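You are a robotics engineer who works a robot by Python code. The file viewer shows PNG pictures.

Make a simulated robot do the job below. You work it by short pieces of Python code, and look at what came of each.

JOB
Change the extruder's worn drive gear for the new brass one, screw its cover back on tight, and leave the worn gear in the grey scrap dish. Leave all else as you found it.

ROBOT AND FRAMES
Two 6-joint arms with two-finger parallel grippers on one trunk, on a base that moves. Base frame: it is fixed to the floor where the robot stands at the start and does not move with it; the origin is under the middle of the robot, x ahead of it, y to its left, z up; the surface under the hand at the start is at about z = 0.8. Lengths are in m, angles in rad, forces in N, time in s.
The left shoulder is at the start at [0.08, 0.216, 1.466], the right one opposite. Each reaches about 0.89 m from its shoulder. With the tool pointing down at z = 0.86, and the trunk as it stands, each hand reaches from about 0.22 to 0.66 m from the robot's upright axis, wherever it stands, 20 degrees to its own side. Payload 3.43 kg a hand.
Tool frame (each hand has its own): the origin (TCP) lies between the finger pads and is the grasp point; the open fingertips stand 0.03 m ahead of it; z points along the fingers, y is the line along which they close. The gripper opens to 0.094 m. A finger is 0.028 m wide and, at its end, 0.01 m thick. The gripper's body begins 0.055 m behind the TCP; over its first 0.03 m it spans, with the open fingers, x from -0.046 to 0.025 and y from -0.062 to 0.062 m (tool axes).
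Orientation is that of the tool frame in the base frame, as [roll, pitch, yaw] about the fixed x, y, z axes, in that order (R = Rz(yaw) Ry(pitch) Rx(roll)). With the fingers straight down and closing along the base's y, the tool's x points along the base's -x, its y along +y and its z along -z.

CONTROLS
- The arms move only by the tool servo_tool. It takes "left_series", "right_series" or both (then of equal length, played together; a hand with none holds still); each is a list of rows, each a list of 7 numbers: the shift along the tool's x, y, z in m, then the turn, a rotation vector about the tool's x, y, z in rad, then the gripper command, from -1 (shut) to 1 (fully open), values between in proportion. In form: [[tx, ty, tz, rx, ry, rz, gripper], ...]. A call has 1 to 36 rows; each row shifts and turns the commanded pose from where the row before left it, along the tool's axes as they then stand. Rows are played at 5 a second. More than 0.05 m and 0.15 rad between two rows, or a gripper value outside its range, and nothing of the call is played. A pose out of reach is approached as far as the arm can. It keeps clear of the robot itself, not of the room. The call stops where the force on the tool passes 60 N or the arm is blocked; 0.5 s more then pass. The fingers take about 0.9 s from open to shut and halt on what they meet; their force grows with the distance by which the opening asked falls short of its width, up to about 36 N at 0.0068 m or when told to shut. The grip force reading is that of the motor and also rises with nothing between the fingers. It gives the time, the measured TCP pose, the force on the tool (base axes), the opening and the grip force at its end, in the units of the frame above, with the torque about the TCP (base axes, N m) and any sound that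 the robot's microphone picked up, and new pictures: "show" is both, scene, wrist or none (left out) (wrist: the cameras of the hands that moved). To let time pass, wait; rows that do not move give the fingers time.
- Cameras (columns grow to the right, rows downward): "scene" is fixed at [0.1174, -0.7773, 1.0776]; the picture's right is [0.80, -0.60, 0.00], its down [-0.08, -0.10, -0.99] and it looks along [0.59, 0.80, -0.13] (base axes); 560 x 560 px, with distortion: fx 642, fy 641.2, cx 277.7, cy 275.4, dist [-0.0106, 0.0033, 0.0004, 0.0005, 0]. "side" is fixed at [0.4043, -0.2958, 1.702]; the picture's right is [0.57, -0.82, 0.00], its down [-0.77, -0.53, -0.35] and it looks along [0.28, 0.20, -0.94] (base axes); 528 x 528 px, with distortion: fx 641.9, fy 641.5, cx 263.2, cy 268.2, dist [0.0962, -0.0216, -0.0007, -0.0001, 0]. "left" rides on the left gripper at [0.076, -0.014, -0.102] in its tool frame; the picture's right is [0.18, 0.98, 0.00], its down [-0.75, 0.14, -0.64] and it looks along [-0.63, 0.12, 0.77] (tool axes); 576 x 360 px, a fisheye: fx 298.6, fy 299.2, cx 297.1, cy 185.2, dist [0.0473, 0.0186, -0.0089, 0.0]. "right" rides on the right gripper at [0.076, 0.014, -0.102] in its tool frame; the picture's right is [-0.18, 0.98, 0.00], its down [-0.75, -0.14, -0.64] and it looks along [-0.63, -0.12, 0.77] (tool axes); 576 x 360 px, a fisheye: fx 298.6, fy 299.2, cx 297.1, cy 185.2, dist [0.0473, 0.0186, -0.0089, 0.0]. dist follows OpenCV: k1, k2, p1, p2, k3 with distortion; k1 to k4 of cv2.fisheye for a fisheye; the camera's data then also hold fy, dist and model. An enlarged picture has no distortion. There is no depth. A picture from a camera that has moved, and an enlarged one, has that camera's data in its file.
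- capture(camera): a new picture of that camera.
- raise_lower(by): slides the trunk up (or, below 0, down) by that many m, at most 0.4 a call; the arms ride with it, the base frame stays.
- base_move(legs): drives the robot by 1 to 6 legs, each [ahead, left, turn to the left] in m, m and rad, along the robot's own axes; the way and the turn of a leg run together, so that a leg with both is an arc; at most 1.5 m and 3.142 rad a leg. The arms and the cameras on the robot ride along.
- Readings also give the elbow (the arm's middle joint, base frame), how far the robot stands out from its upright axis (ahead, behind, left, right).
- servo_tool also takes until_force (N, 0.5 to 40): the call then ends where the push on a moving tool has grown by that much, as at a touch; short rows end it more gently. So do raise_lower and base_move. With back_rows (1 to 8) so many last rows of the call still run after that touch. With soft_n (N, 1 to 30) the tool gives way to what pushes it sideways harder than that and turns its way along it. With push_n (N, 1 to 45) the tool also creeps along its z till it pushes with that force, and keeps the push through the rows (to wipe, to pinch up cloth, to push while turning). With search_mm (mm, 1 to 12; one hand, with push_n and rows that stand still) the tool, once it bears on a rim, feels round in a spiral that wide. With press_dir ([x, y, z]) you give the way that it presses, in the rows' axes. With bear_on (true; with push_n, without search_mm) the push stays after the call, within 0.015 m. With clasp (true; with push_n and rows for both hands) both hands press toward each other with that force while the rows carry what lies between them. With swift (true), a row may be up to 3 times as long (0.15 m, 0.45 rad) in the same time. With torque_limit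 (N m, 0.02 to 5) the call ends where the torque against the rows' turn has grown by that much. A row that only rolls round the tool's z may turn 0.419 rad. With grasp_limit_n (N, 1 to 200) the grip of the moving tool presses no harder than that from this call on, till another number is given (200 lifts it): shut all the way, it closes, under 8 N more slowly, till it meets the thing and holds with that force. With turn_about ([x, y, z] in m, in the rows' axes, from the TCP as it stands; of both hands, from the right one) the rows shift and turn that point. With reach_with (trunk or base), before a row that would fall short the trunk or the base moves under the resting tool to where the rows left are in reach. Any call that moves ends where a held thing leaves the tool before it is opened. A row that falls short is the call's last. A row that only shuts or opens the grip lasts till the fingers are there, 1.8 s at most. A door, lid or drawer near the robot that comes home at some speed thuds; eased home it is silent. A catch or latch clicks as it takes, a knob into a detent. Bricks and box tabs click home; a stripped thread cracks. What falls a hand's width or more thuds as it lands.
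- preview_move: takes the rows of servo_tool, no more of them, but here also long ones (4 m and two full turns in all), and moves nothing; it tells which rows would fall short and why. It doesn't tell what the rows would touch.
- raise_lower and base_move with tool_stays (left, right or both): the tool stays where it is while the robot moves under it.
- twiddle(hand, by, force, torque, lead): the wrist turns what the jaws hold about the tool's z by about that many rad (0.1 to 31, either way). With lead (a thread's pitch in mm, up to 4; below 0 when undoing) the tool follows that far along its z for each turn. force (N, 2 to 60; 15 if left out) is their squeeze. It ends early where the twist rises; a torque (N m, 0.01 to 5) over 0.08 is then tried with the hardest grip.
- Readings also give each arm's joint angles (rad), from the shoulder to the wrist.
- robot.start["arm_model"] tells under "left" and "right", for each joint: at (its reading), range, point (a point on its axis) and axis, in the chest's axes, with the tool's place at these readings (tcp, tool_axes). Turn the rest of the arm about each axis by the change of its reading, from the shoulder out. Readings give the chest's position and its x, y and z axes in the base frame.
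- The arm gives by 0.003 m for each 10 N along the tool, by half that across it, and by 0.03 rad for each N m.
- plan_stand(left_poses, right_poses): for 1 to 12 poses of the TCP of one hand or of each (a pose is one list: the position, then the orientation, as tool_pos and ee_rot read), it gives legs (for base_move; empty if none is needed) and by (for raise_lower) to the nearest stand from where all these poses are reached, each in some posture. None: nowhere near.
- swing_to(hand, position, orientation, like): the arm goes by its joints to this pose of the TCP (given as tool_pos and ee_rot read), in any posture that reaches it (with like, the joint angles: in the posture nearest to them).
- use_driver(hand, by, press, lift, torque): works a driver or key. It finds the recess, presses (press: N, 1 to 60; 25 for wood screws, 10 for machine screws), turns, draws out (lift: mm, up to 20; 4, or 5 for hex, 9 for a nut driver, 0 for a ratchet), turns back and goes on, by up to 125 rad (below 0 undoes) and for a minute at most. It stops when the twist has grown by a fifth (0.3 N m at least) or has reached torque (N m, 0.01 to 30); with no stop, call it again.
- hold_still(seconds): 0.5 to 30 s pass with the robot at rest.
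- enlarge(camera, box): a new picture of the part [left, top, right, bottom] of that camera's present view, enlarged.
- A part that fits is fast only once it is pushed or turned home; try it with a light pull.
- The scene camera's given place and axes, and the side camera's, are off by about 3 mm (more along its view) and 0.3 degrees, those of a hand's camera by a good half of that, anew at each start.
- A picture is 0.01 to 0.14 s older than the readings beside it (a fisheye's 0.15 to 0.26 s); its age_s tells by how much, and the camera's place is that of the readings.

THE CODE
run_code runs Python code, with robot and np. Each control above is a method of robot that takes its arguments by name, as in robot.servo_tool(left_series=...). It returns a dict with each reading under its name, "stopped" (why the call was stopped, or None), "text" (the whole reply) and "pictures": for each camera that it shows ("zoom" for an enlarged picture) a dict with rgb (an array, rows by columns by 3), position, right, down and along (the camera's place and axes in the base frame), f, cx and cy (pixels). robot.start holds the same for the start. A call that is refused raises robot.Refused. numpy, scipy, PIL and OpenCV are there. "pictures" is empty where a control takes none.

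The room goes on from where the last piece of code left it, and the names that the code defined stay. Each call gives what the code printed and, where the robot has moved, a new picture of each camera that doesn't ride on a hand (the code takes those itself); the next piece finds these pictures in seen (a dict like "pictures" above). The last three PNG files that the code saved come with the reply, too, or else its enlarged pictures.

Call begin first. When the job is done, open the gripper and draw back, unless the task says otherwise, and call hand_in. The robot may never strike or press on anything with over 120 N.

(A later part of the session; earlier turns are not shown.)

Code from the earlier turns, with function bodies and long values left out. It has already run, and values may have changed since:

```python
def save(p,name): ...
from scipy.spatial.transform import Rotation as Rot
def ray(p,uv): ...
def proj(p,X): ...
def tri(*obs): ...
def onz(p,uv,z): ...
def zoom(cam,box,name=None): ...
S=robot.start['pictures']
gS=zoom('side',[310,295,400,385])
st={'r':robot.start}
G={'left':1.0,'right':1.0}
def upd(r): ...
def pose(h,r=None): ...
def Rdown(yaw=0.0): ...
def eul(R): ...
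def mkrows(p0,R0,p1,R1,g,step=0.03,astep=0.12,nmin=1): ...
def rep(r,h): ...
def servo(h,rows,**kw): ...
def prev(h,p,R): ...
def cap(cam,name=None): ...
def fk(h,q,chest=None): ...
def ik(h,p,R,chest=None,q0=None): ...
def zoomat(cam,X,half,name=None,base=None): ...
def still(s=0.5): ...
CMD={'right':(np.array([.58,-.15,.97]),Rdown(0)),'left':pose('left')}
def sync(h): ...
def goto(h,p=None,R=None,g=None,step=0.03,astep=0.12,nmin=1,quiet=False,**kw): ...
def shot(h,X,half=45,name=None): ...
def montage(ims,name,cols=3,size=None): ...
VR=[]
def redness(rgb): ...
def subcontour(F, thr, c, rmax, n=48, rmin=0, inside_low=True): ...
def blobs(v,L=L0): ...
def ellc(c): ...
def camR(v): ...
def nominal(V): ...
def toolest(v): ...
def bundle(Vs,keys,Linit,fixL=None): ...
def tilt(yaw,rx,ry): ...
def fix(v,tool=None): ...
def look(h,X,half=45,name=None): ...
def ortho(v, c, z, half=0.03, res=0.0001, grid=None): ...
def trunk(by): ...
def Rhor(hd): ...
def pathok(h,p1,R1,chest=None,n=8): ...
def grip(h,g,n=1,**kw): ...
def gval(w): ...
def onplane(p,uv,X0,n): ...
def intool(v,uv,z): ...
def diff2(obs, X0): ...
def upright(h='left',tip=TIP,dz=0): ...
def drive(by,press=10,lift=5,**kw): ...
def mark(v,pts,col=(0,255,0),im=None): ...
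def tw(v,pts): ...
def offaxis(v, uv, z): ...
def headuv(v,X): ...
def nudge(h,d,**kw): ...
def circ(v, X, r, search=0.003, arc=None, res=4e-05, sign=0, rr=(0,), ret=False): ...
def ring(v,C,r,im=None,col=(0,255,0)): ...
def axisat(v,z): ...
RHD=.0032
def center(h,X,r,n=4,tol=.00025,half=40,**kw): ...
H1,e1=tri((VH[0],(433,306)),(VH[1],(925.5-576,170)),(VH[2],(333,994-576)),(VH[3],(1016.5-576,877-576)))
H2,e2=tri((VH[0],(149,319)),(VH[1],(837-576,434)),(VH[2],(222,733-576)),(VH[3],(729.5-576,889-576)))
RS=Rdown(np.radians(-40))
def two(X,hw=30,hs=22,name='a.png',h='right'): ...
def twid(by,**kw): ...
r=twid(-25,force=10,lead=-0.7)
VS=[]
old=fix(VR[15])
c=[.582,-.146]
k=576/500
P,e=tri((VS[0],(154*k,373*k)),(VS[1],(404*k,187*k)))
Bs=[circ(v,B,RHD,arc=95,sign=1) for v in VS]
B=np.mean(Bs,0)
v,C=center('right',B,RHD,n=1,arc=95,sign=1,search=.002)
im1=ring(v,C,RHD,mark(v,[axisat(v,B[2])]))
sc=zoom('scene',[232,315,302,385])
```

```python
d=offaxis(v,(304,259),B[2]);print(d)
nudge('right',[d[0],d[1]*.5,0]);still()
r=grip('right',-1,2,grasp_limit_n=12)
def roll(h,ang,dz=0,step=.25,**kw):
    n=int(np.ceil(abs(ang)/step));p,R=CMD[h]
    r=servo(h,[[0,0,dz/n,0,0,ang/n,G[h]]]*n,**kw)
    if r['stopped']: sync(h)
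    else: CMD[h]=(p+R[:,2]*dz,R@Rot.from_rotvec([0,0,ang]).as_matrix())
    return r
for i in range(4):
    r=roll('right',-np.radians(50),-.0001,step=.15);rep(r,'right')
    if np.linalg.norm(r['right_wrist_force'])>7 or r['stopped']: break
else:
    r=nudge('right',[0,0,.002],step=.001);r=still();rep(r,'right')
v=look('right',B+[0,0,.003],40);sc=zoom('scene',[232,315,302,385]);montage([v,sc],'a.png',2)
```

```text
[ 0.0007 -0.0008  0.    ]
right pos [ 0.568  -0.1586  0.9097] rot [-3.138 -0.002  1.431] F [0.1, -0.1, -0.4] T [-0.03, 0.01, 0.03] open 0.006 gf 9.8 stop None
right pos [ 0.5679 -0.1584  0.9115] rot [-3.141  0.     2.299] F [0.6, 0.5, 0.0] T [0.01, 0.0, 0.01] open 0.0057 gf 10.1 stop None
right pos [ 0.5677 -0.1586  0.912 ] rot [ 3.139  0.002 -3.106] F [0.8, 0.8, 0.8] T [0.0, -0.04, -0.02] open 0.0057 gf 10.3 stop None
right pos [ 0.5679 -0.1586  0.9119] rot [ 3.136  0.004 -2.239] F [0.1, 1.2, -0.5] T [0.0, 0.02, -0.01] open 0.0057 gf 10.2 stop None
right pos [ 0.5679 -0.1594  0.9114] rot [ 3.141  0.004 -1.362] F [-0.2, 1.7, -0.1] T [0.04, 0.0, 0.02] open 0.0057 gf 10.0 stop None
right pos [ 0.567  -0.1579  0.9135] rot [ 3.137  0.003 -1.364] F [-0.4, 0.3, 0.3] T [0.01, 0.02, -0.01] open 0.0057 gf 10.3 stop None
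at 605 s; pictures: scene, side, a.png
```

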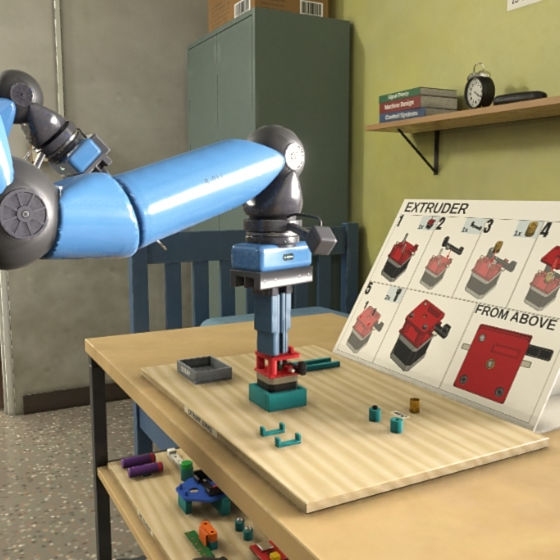

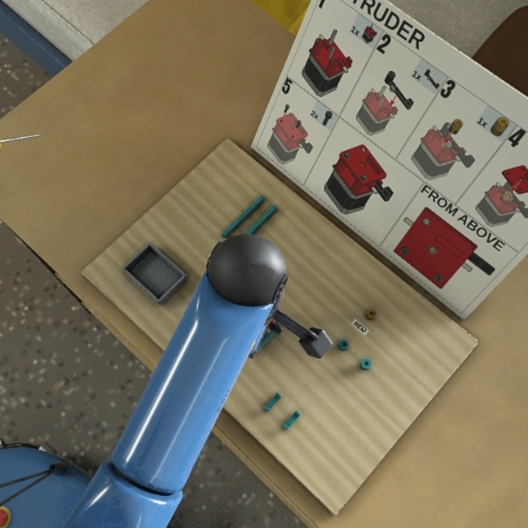

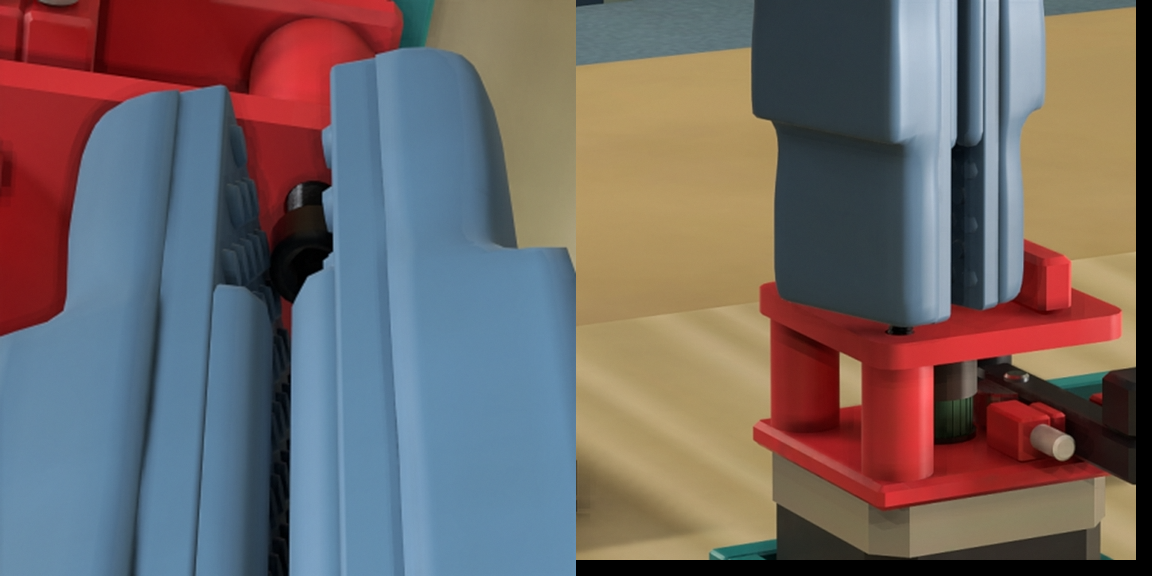

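```python
grip('right',-1,2,grasp_limit_n=15)
r=nudge('right',[0,0,.012],step=.002,until_force=3,quiet=False)
if not r['stopped']:
    nudge('right',[0,0,.012],step=.01);still()
    s1=zoom('scene',[245,305,295,355])
    goto('right',R=Rdown(np.radians(55)),quiet=True);still()
    s2=zoom('scene',[245,305,295,355])
    goto('right',R=RS,quiet=True);still()
    s3=zoom('scene',[245,305,295,355]);montage([s1,s2,s3],'b.png',3,400)
    # shift of the holders from the side camera
    sd=cap('side');gS2=zoom('side',[310,295,400,385],'c.png')
```

```text
right pos [ 0.5676 -0.1584  0.9141] rot [ 3.139  0.003 -1.364] F [0.0, 0.3, -0.1] T [0.01, -0.03, 0.01] open 0.0056 gf 14.1 stop None
right pos [ 0.5699 -0.1574  0.9255] rot [ 3.139  0.003 -1.364] F [0.1, -1.1, 0.0] T [0.0, 0.01, 0.01] open 0.0056 gf 14.0 stop None
    err mm [2.9 0.6 0.6] ang 0.0048
at 614 s; pictures: scene, side, b.png, c.png
```

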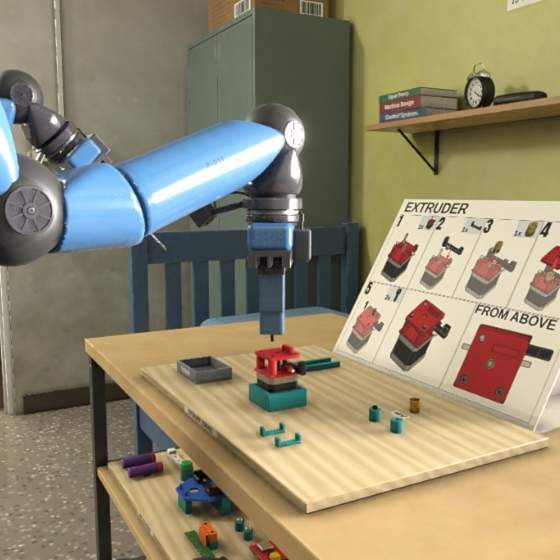

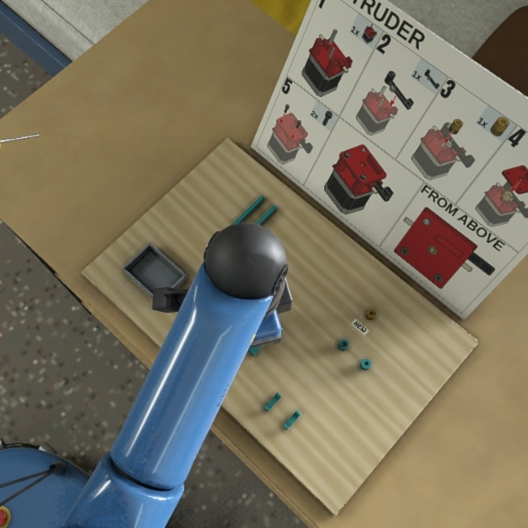

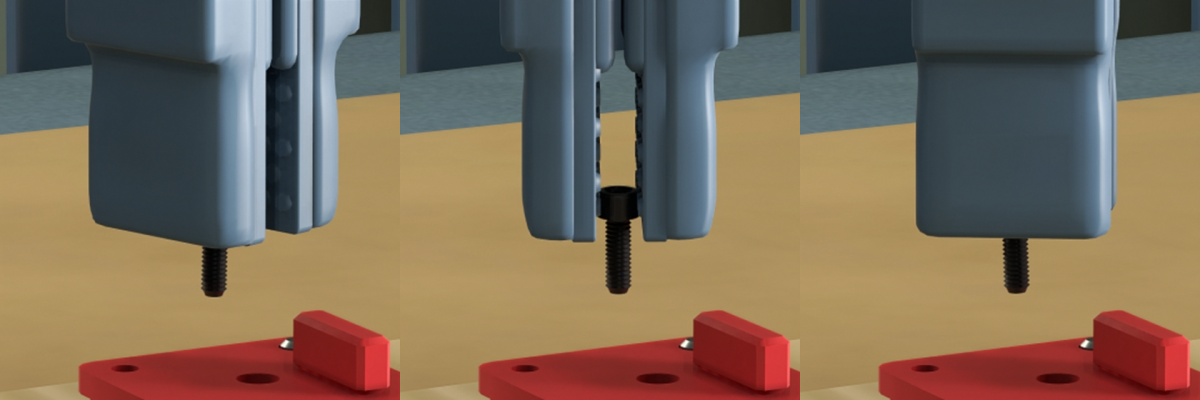

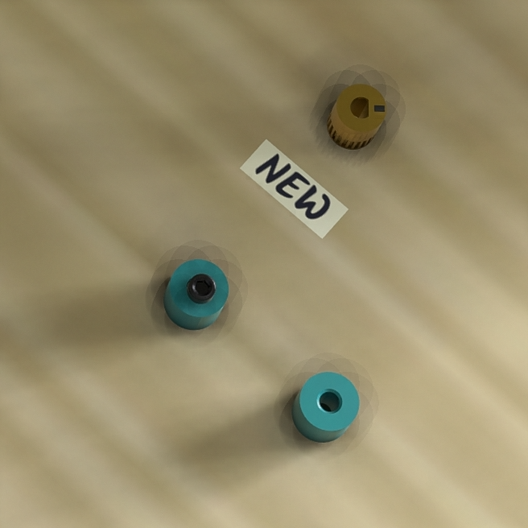

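```python
sh=onz(gS2,(329.5,401.5),.825)-onz(gS,(318,418),.825);print(sh)
H2=H2+sh;H1=H1+onz(gS2,(199,288),.825)-onz(gS,(188,304),.825);H1[2]=H2[2]=.825;print(H1,H2)
goto('right',[H2[0],H2[1],.935],RS,quiet=True)
goto('right',[H2[0],H2[1],.88],RS,quiet=True)
goto('right',[H2[0],H2[1],.868],RS,step=.004,until_force=3);still()
v,sc=two(H2+[0,0,.002])
```

```text
[ 0.0049 -0.0002 -0.    ]
[ 0.6396 -0.2633  0.825 ] [ 0.634  -0.3032  0.825 ]
right pos [ 0.6346 -0.3029  0.8682] rot [-3.137 -0.002  2.442] F [-0.1, -0.3, -0.6] T [-0.01, 0.03, 0.01] open 0.0056 gf 13.7 stop None
    err mm [0.6 0.3 0.2] ang 0.0052
at 619 s; pictures: scene, side, a.png
```

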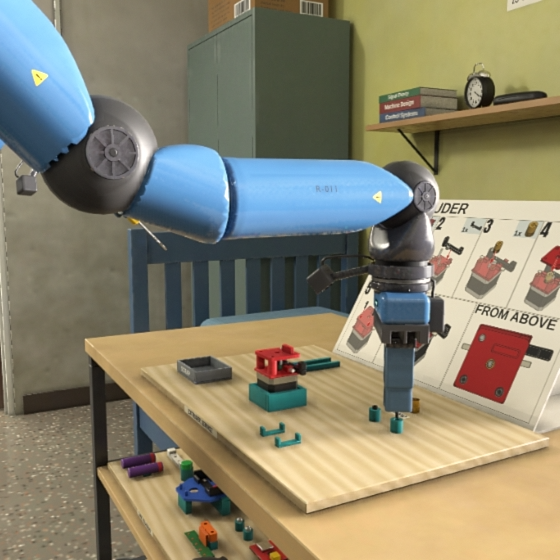

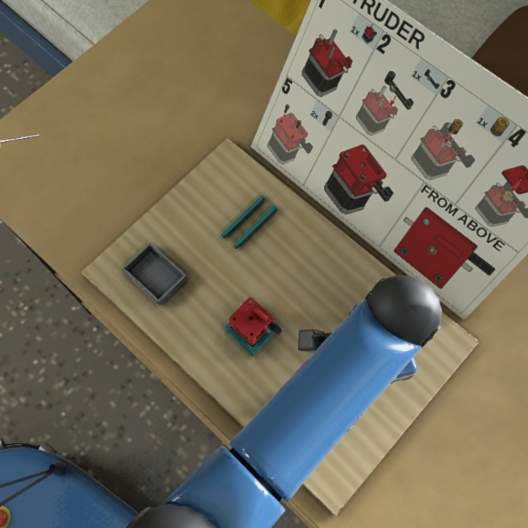

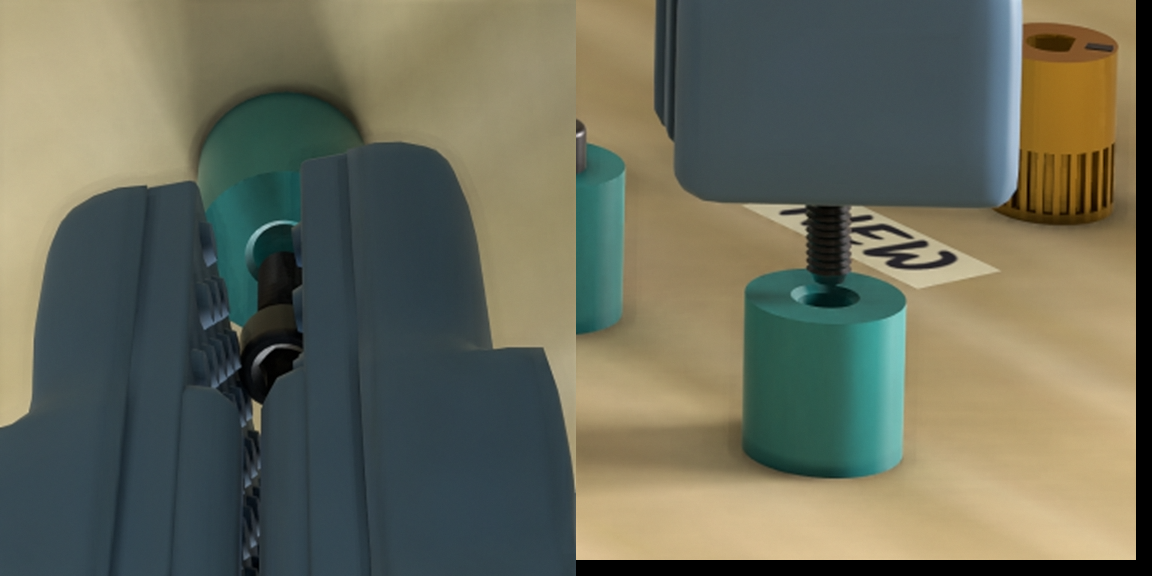

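```python
x=CMD['right'][1][:,0]
r=nudge('right',x*.0004+[0,0,-.0105],step=.0015,until_force=3,quiet=False);still()
v,sc=two(H2+[0,0,.002],name='b.png')
if not r['stopped']:
    grip('right',gval(.016),2)
    nudge('right',[0,0,.012],step=.004);still()
    v,sc=two(H2+[0,0,.004])
```

```text
right pos [ 0.6346 -0.3028  0.8596] rot [-3.137  0.     2.442] F [0.1, -0.2, -0.3] T [-0.03, 0.01, 0.0] open 0.0056 gf 13.7 stop None
    err mm [0.9 0.1 2.1] ang 0.0048
right pos [ 0.6348 -0.3029  0.8591] rot [-3.137  0.     2.442] F [-0.8, 0.6, 1.0] T [0.0, -0.02, -0.02] open 0.0159 gf 0.1 stop None
at 624 s; pictures: scene, side, b.png, a.png
```

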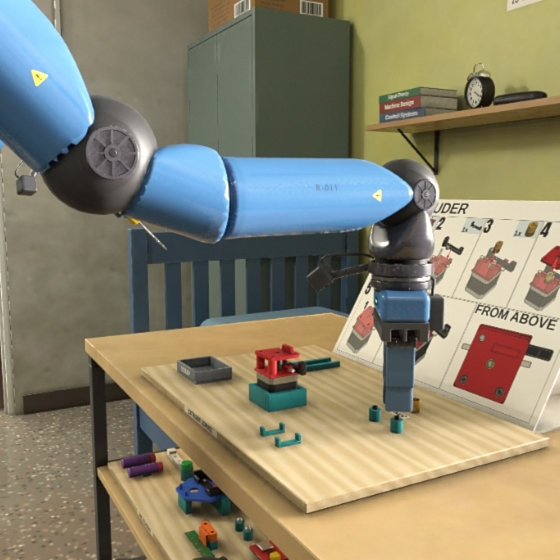

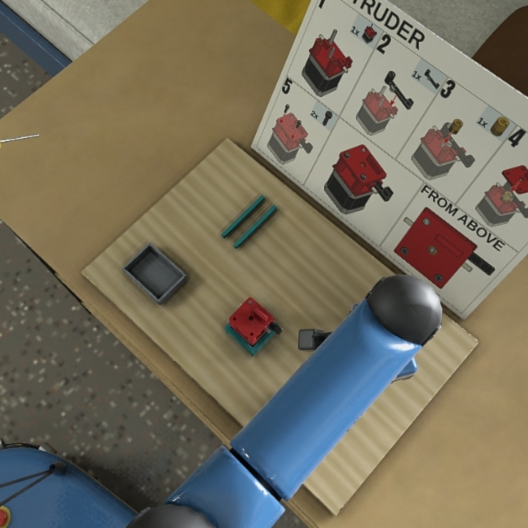

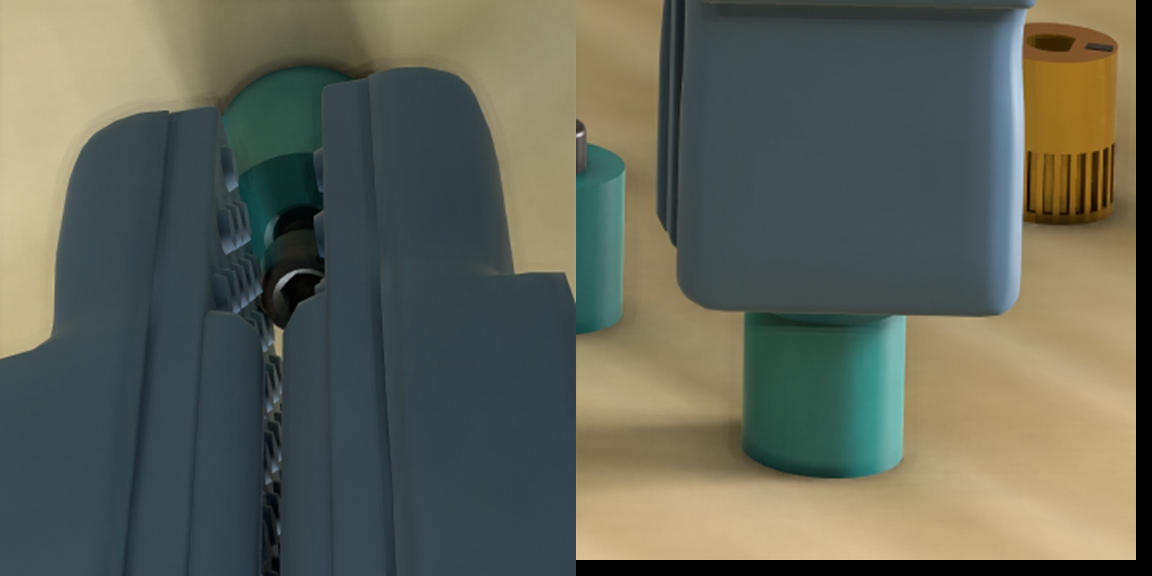

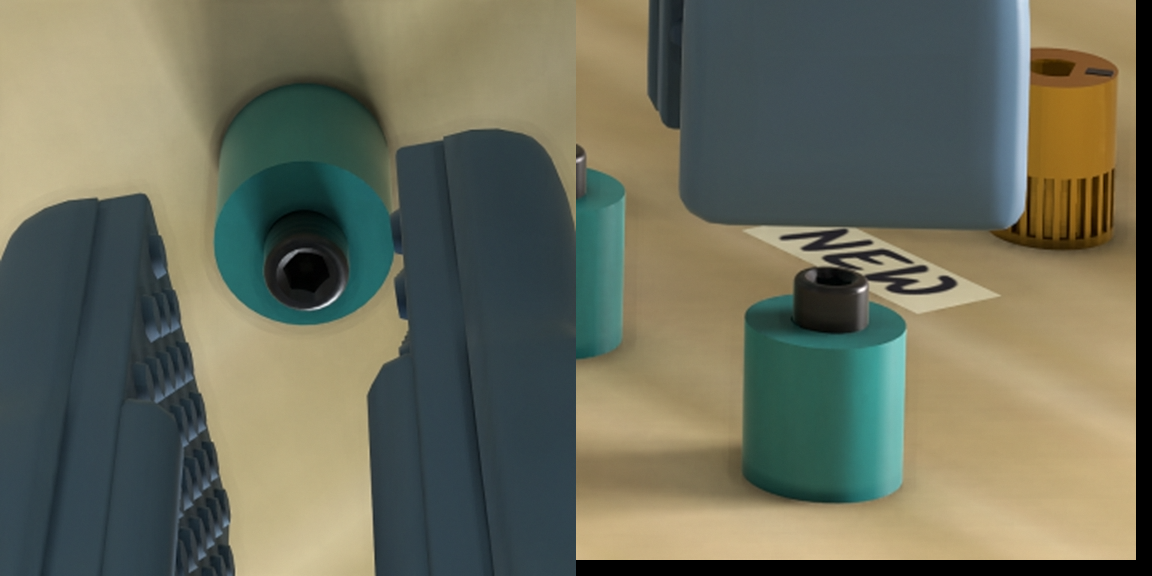

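```python
nudge('right',[0,0,.945-CMD['right'][0][2]])
print('sheet bottom',onz(S['side'],(250,147),.80),onz(S['side'],(461,316),.80))
Rl=np.array([.722,-.051,.82])
VRl=[]
for p,R in [([.64,-.12,.945],tilt(40,0,-15)),([.66,-.06,.93],tilt(0,0,-20)),([.665,-.04,.93],tilt(-50,0,-20))]:
    print(pathok('right',p,R))
    goto('right',p,R,g=gval(.07),quiet=True);still();VRl.append(look('right',Rl,70))
montage(VRl,'a.png',3,500)
zoom('scene',[290,335,350,395],'b.png')
```

```text
sheet bottom [0.8367 0.0291 0.8   ] [ 0.7802 -0.3833  0.8   ]
(0.0, array([-0.19,  0.49,  0.  ,  1.41, -0.05, -1.64, -0.52]))
(0.0, array([-0.3 ,  0.53,  0.  ,  1.27, -0.1 , -1.47,  0.29]))
(0.0, array([-0.33,  0.57,  0.  ,  1.21, -0.11, -1.45,  1.2 ]))
at 633 s; pictures: scene, side, a.png, b.png
```

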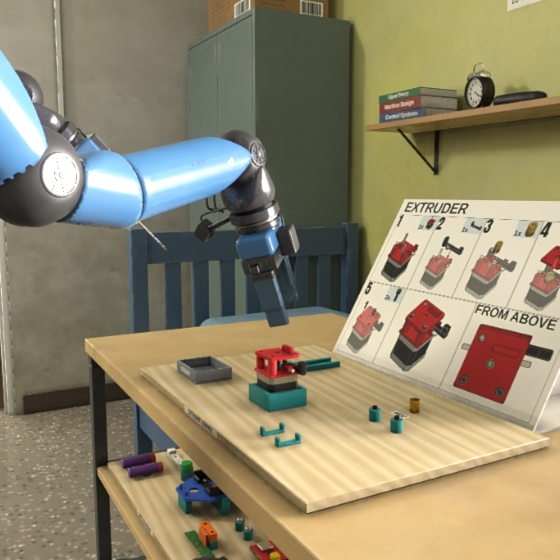

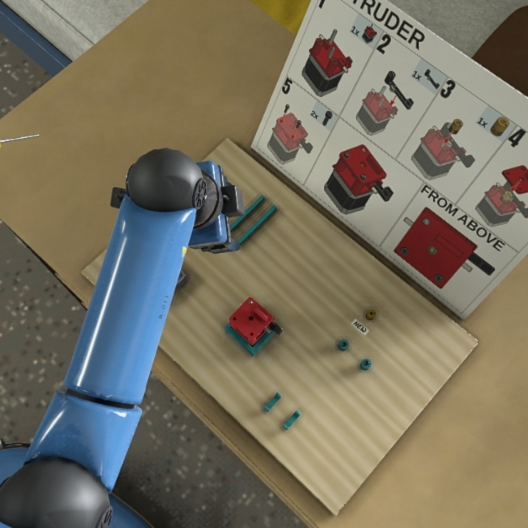

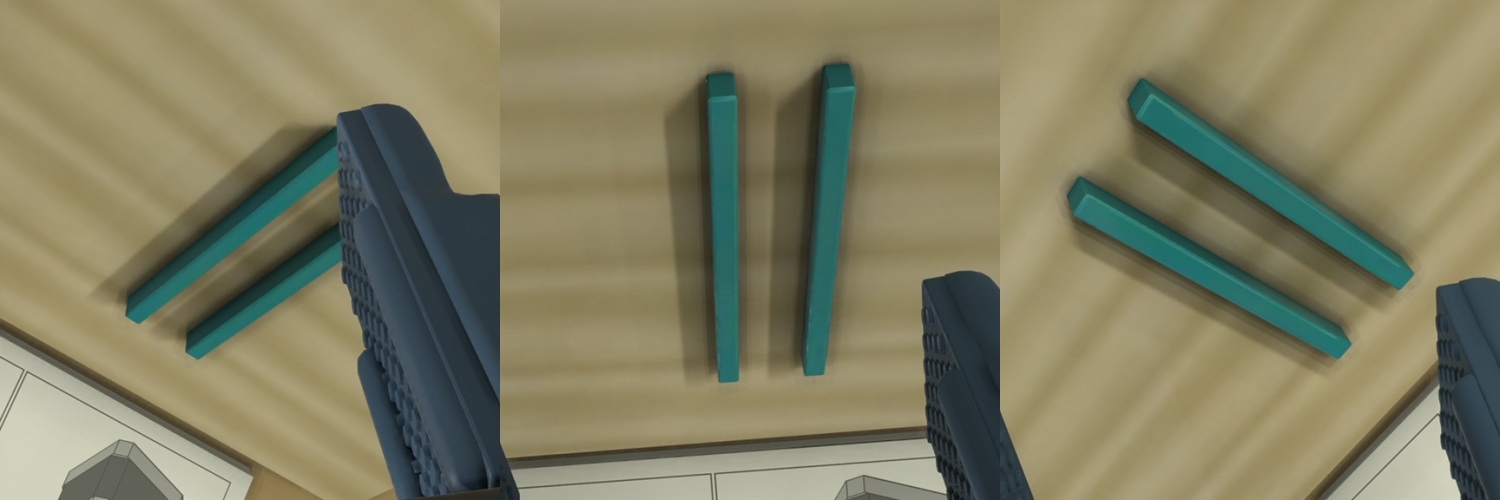

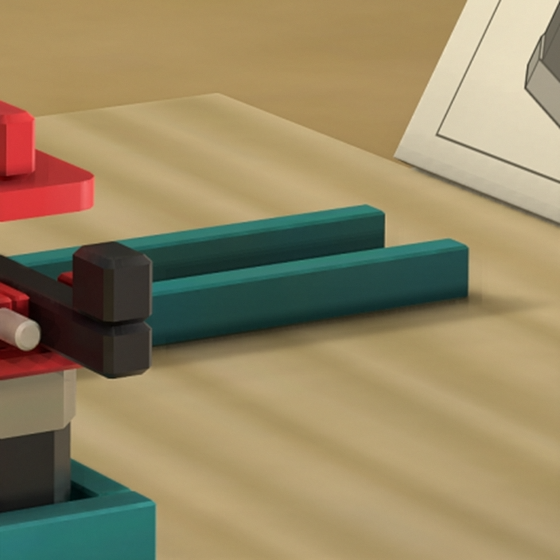

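```python
k=576/500
r1n=tri((VRl[1],(222*k,97*k)),(VRl[2],(81*k,207*k)));r2n=tri((VRl[1],(341*k,88*k)),(VRl[2],(143*k,107*k)))
r1f=tri((VRl[0],(133*k,320*k)),(VRl[1],(228*k,381*k)),(VRl[2],(346*k,352*k)));r2f=tri((VRl[0],(193*k,355*k)),(VRl[1],(313*k,374*k)),(VRl[2],(407*k,282*k)))
print(r1n,r2n,r1f,r2f)
PL=(np.array([.52,.22,1.14]),tilt(0,0,-60));print(pathok('left',*PL))
goto('left',*PL,quiet=True)
goto('right',[.60,-.14,.945],Rdown(np.radians(-98)),quiet=True)
goto('right',[.595,-.15,.935],Rdown(np.radians(-98)),quiet=True);still()
c1=look('right',[.586,-.144,.877],62)
goto('right',[.595,-.15,.935],Rdown(np.radians(-8)),quiet=True);still()
c2=look('right',[.586,-.144,.877],62)
montage([c1,c2],'a.png',2)
```

```text
(array([ 0.6747, -0.0507,  0.8206]), [0.4, 0.4]) (array([ 0.6779, -0.026 ,  0.8207]), [0.18, 0.18]) (array([ 0.7636, -0.0629,  0.8192]), [0.64, 0.16, 0.64]) (array([ 0.7668, -0.0383,  0.819 ]), [0.74, 0.15, 0.65])
(0.0, array([ 0.02, -0.  ,  0.  ,  2.47,  0.02, -1.42, -0.01]))
at 641 s; pictures: scene, side, a.png
```

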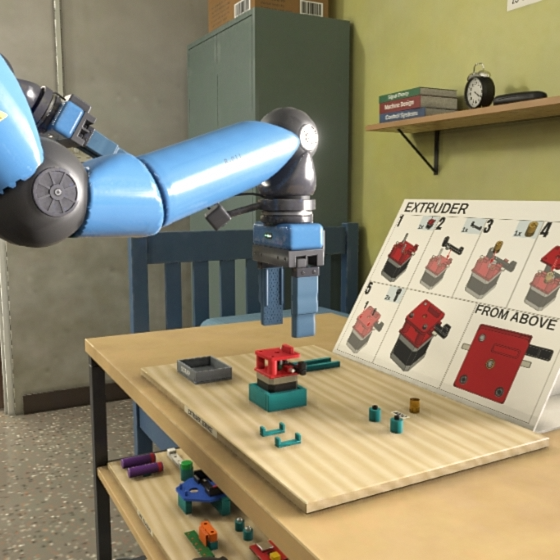

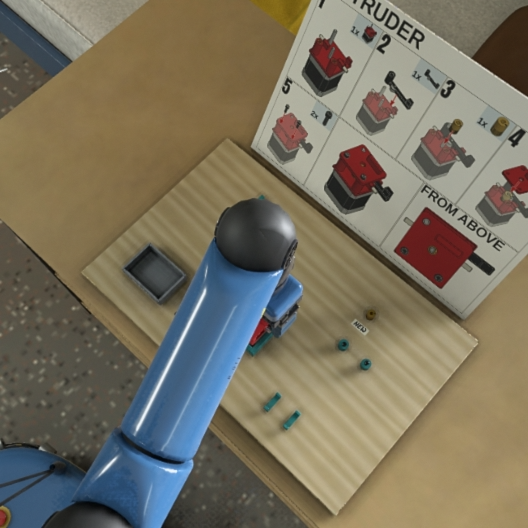

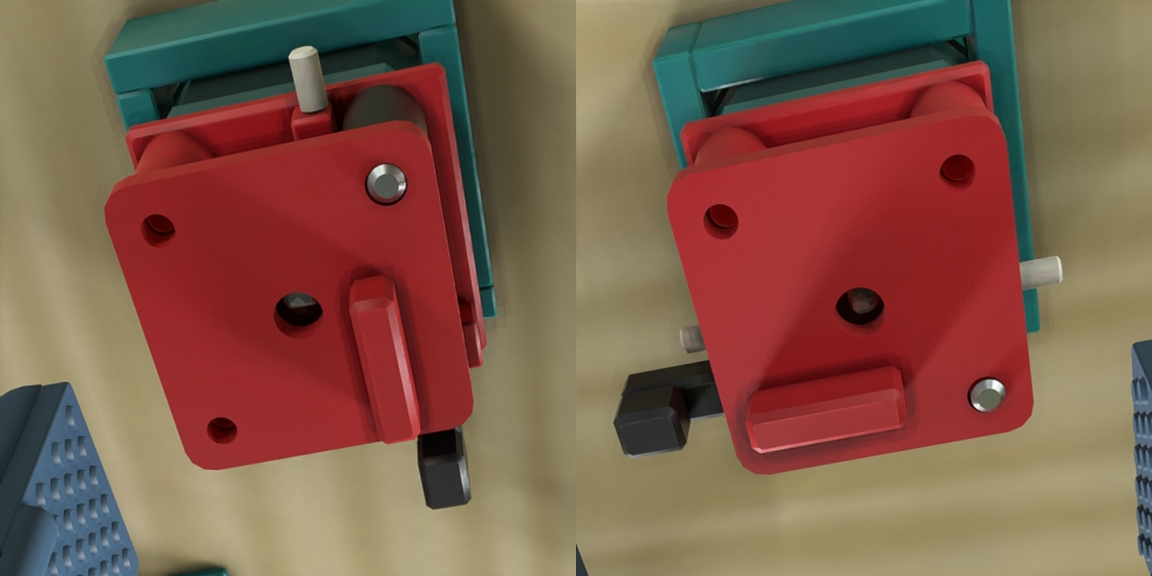

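```python
cv={}
for n,a,b in [('A',(158,231),(957,171)),('B',(222,431),(721,221)),('H',(298,315),(860,309)),('P',(386,184),(988,395)),('ribL',(376,309),(902,403)),('ribR',(402,440),(755,436))]:
    cv[n],e=tri((c1,a),(c2,(b[0]-576,b[1])));print(n,cv[n],e)
d=cv['A']-cv['B'];d2=cv['P']-cv['A'];d3=cv['ribL']-cv['ribR']
print(np.degrees(np.arctan2(-d[0],d[1])),np.degrees(np.arctan2(d2[1],d2[0])),np.degrees(np.arctan2(-d3[0],d3[1])),np.linalg.norm(d),np.linalg.norm(d2))
for v in (c1,c2):
    print([ (circ(v,[*cv[k][:2],.8765],r,search=.001,rr=np.arange(-.0004,.00041,.0001),ret=True)) for k,r in (('A',.0021),('B',.0021),('P',.0027),('H',.0032))])
montage([ortho(c1,cv['H'],.8845,.03,.0001),ortho(c2,cv['H'],.8845,.03,.0001)],'a.png',2)
```

```text
A [ 0.5716 -0.1276  0.878 ] [0.04, 0.04]
B [ 0.5676 -0.1581  0.8782] [0.02, 0.02]
H [ 0.5847 -0.1449  0.8776] [0.06, 0.06]
P [ 0.6022 -0.1315  0.8783] [0.0, 0.0]
ribL [ 0.5963 -0.1433  0.8858] [0.78, 0.78]
ribR [ 0.5937 -0.1633  0.8866] [0.19, 0.19]
-7.452549559354959 -7.212499208150438 -7.357397120259462 0.030742779614714014 0.03092486873884947
[(array([ 0.5711, -0.128 ,  0.8765]), np.float64(0.0021999999999999997), np.float64(0.35668422413206935)), (array([ 0.5671, -0.1588,  0.8765]), np.float64(0.0021999999999999997), np.float64(0.41072878992673356)), (array([ 0.6021, -0.132 ,  0.8765]), np.float64(0.0025), np.float64(0.5085209952793261)), (array([ 0.5845, -0.1455,  0.8765]), np.float64(0.0034000000000000002), np.float64(0.31364748502082146))]
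[(array([ 0.5722, -0.1276,  0.8765]), np.float64(0.0021999999999999997), np.float64(0.3530197472068026)), (array([ 0.5681, -0.1585,  0.8765]), np.float64(0.0021999999999999997), np.float64(0.4200577582445597)), (array([ 0.6032, -0.1316,  0.8765]), np.float64(0.0026), np.float64(0.44088856231842466)), (array([ 0.5855, -0.1451,  0.8765]), np.float64(0.0034000000000000002), np.float64(0.2880134357271007))]
at 641 s; pictures: a.png
```

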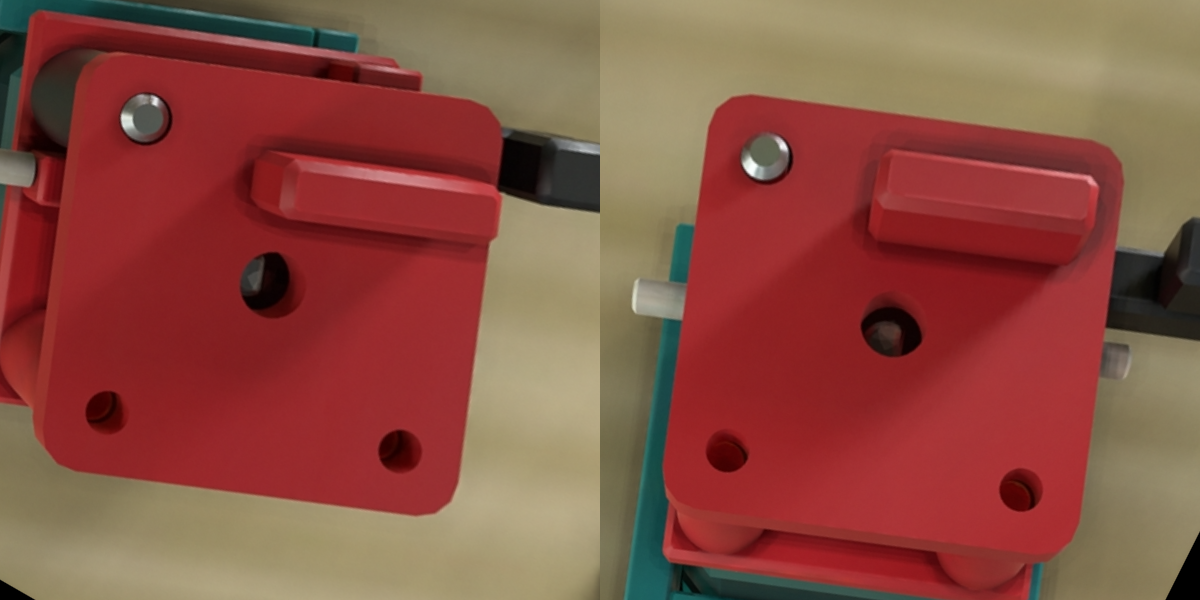

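```python
RC=Rdown(np.radians(-97.4));RIB=np.array([.595,-.1533,.8855])
goto('right',[RIB[0],RIB[1],.935],RC,g=gval(.02),quiet=True)
goto('right',[RIB[0],RIB[1],.9095],RC,step=.004,until_force=3);still()
v=look('right',[.592,-.143,.878],70)
im=mark(v,tw(v,[[x,0,v['tool'][0][2]-.8855] for x in (-.01,0,.01)]))
sc=zoom('scene',[245,325,315,395]);montage([im,sc],'a.png',2)
```

```text
right pos [ 0.5962 -0.1536  0.9091] rot [ 3.14  -0.001  1.44 ] F [-0.5, -0.1, -0.9] T [0.02, 0.01, 0.0] open 0.0202 gf 0.0 stop None
    err mm [ 1.2 -0.3 -0.4] ang 0.0025
at 647 s; pictures: scene, side, a.png
```

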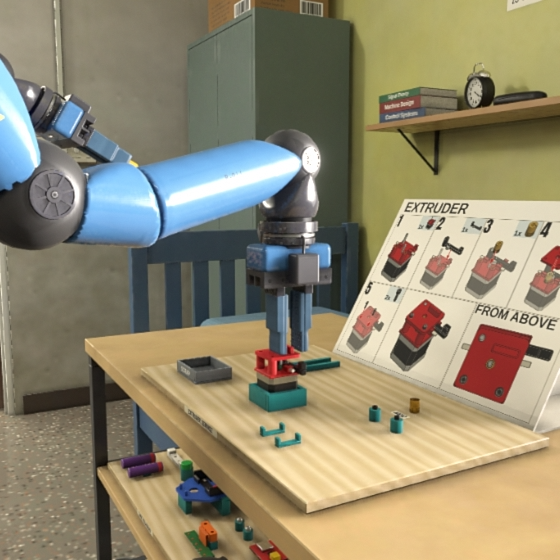

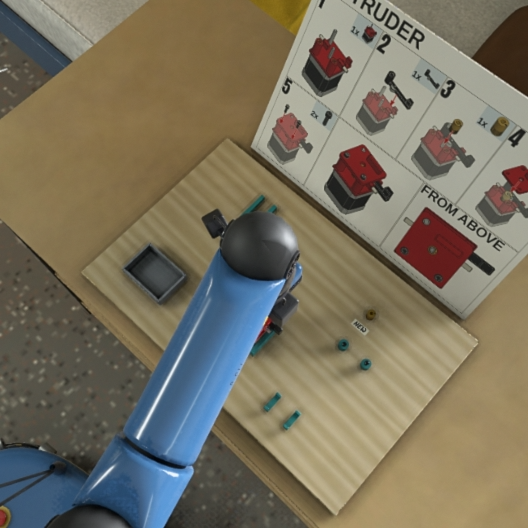

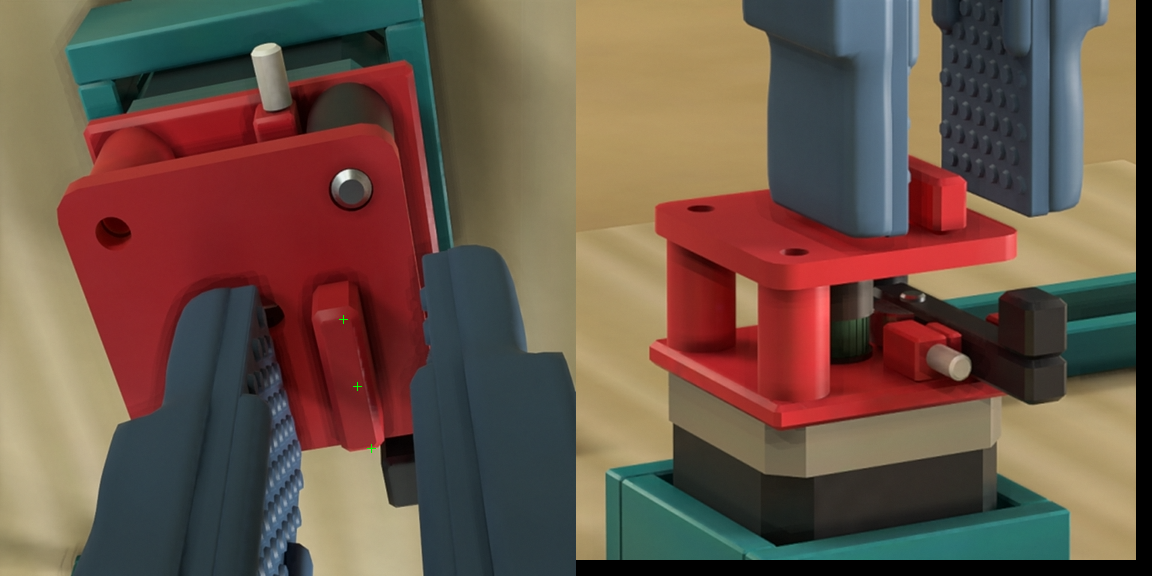

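```python
nudge('right',-CMD['right'][1][:,1]*.0008+[0,0,-.0004]);still()
r=grip('right',-1,2,grasp_limit_n=20)
cg=look('right',[.592,-.143,.878],70);scg=zoom('scene',[245,325,315,395])
CG=(CMD['right'][0].copy(),CMD['right'][1].copy())
r=nudge('right',[0,0,.008],step=.001,until_force=4,quiet=False);still()
v=look('right',[.592,-.143,.885],70);sc=zoom('scene',[245,325,315,395]);montage([cg,scg,v,sc],'a.png',2)
```

```text
right pos [ 0.596  -0.1536  0.9111] rot [-3.141 -0.001  1.437] F [0.6, 0.0, -0.4] T [-0.04, -0.01, 0.01] open 0.0051 gf 22.0 stop None
right pos [ 0.5952 -0.1537  0.9174] rot [ 3.14  -0.001  1.437] F [-0.4, 0.1, 0.7] T [-0.01, -0.02, 0.0] open 0.0051 gf 22.1 stop None
    err mm [ 1.  -0.5  0.3] ang 0.005
at 653 s; pictures: scene, side, a.png
```

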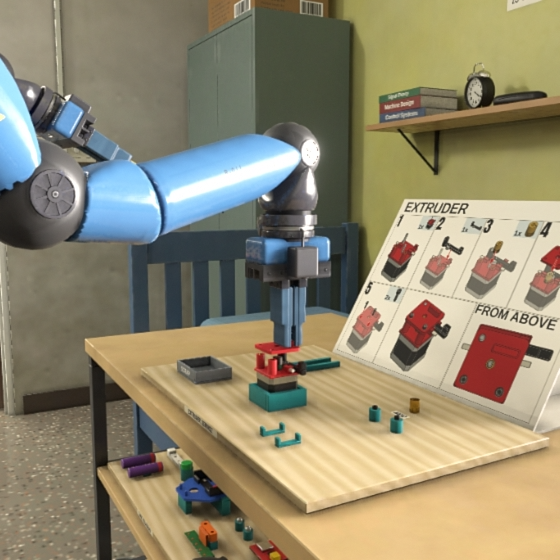

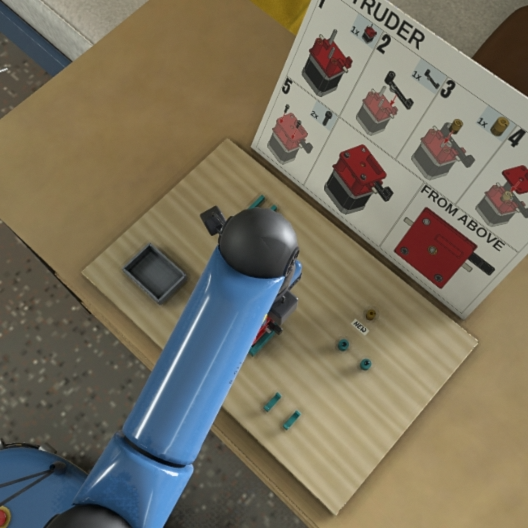

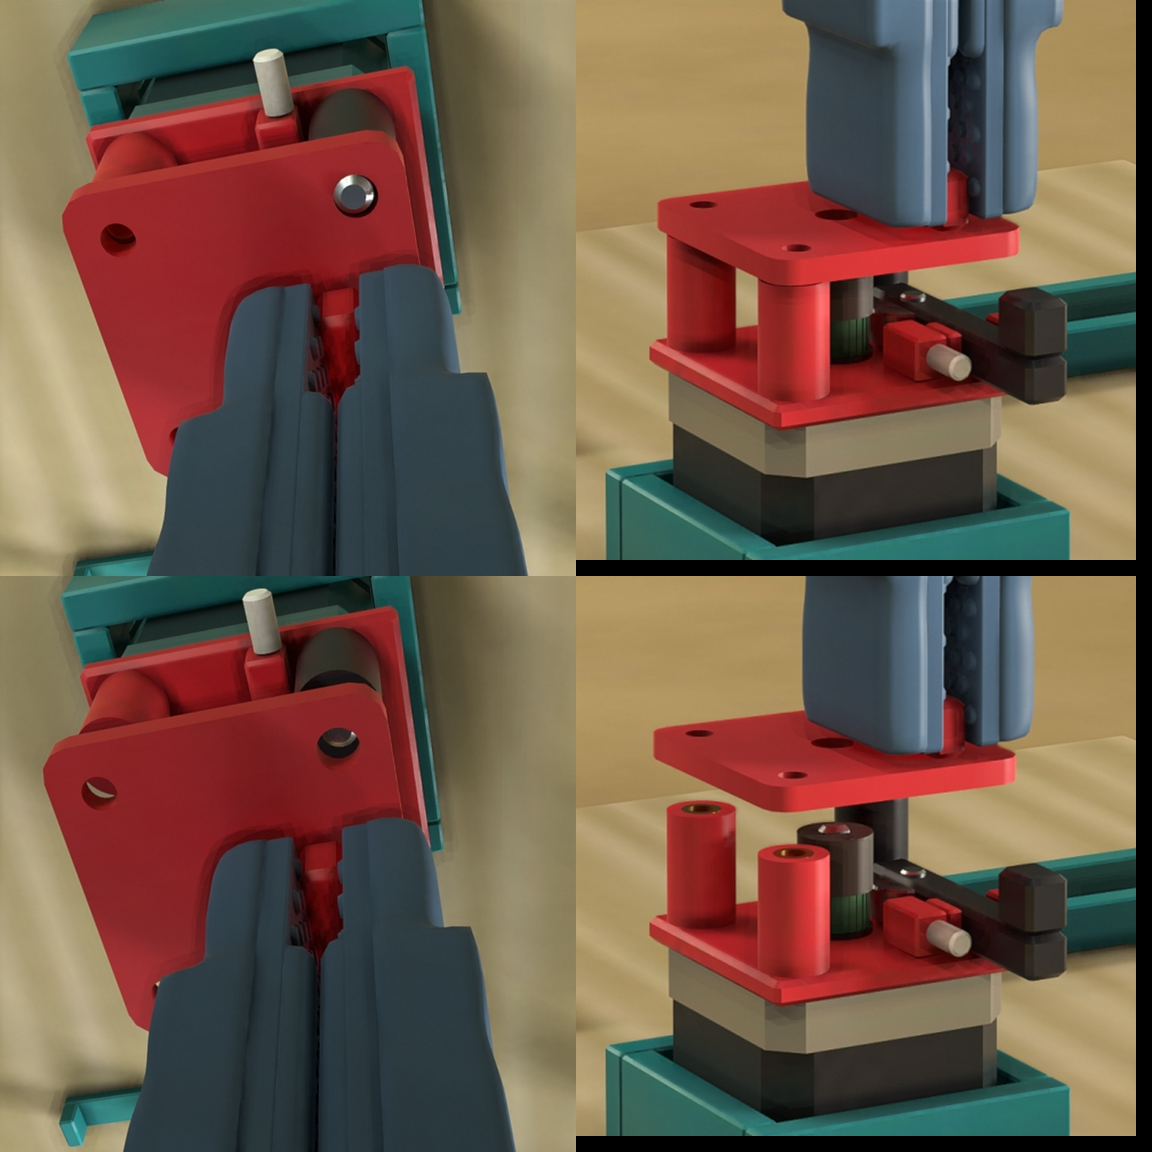

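```python
nudge('right',[0,0,.025],step=.008)
tgt=np.array([.7213,-.0515,.857])
print(pathok('right',[.675,-.075,1.0],RC))
for ch in (1.30,1.28,1.26): print(ch,ik('right',tgt,RC,ch),ik('right',np.array([.675,-.075,1.0+ch-1.38]),RC,ch))
print(st['r']['right_elbow'],st['r']['left_elbow'],st['r']['stands out'])
for ch in (1.27,):
    q,e=ik('right',tgt,RC,ch);print(fk('right',q,ch)[2])
```

```text
(0.0, array([-0.23,  0.84,  0.  ,  0.98, -0.  , -1.81,  1.93]))
1.3 (array([-0.2504,  1.1182,  0.    ,  0.2177, -0.    , -1.287 ,  1.9504]), 14.3) (array([-0.2319,  0.839 ,  0.    ,  0.9709, -0.    , -1.8101,  1.9319]), 0.0)
1.28 (array([-0.2504,  1.1473,  0.    ,  0.2177, -0.    , -1.3321,  1.9504]), 9.5) (array([-0.2319,  0.839 ,  0.    ,  0.9709, -0.    , -1.8101,  1.9319]), 0.0)
1.26 (array([-0.2504,  1.1764,  0.    ,  0.2177, -0.    , -1.3761,  1.9504]), 5.2) (array([-0.2319,  0.839 ,  0.    ,  0.9709, -0.    , -1.8101,  1.9319]), 0.0)
[0.2849, -0.1913, 1.0808] [0.1121, 0.218, 1.016] [0.646, 0.332, 0.305, 0.304]
[[ 0.0796 -0.2155  1.3721]
 [ 0.0797 -0.2154  1.2702]
 [ 0.1763 -0.1908  1.227 ]
 [ 0.4161 -0.1295  1.1601]
 [ 0.506  -0.1066  1.1045]
 [ 0.7114 -0.0541  1.0635]
 [ 0.7131 -0.0536  0.9935]]
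at 654 s; pictures: scene, side
```

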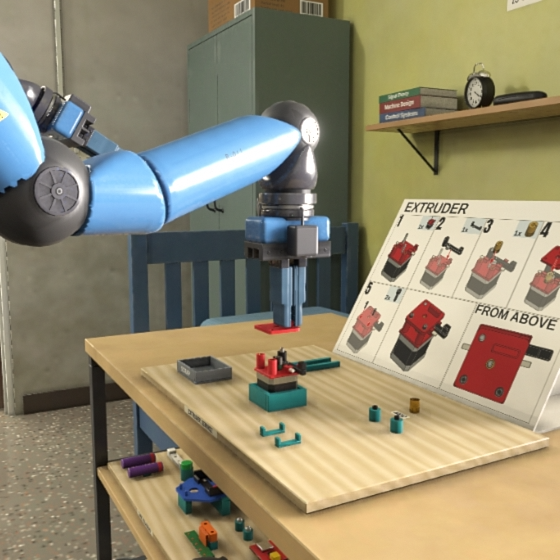

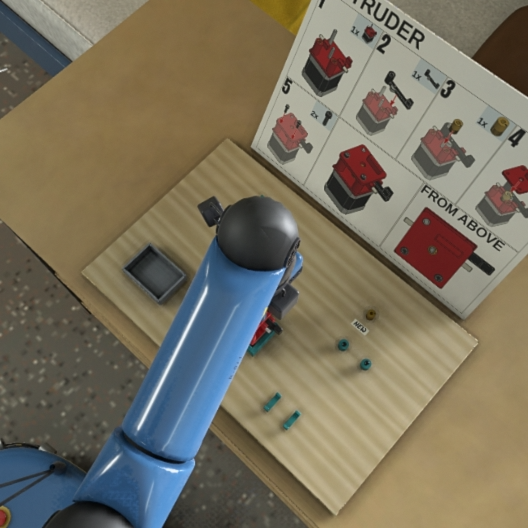

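```python
tgt=np.array([.7064,-.0495,.857])
for ch in (1.28,1.26,1.25): print(ch,ik('right',tgt,RC,ch))
goto('right',[.675,-.07,1.01],RC,quiet=True)
trunk(1.26-st['r']['chest position'][2])
print(pathok('right',tgt+[0,0,.015],RC))
goto('right',tgt+[0,0,.015],RC);still()
v=look('right',[.70,-.04,.825],90);sc=zoom('scene',[285,320,355,390]);montage([v,sc],'a.png',2)
print(st['r']['right_joint angles'],st['r']['chest position'],st['r']['left_tool_pos'])
```

```text
1.28 (array([-0.2591,  1.1441,  0.    ,  0.2177, -0.    , -1.3618,  1.959 ]), 0.1)
1.26 (array([-0.2591,  1.0475,  0.    ,  0.4843, -0.    , -1.532 ,  1.959 ]), 0.0)
1.25 (array([-0.2591,  1.0351,  0.    ,  0.5413, -0.    , -1.5766,  1.959 ]), 0.0)
chest [-0.0015, 0.0001, 1.2612] None [array([ 0.5, -2.2,  0.7]), array([-1. , -1.4, -1. ])]
(0.0, array([-0.26,  1.04,  0.  ,  0.54, -0.  , -1.58,  1.96]))
right pos [ 0.708  -0.0512  0.8725] rot [-3.141  0.001  1.437] F [0.1, 0.0, 0.3] T [0.01, -0.03, 0.04] open 0.0051 gf 21.7 stop None
    err mm [ 1.6 -1.7  0.5] ang 0.0048
[-0.255, 1.026, 0.0, 0.576, 0.002, -1.604, 1.96] [-0.0012, 0.0004, 1.2611] [0.5192, 0.2188, 1.0193]
at 659 s; pictures: scene, side, a.png
```

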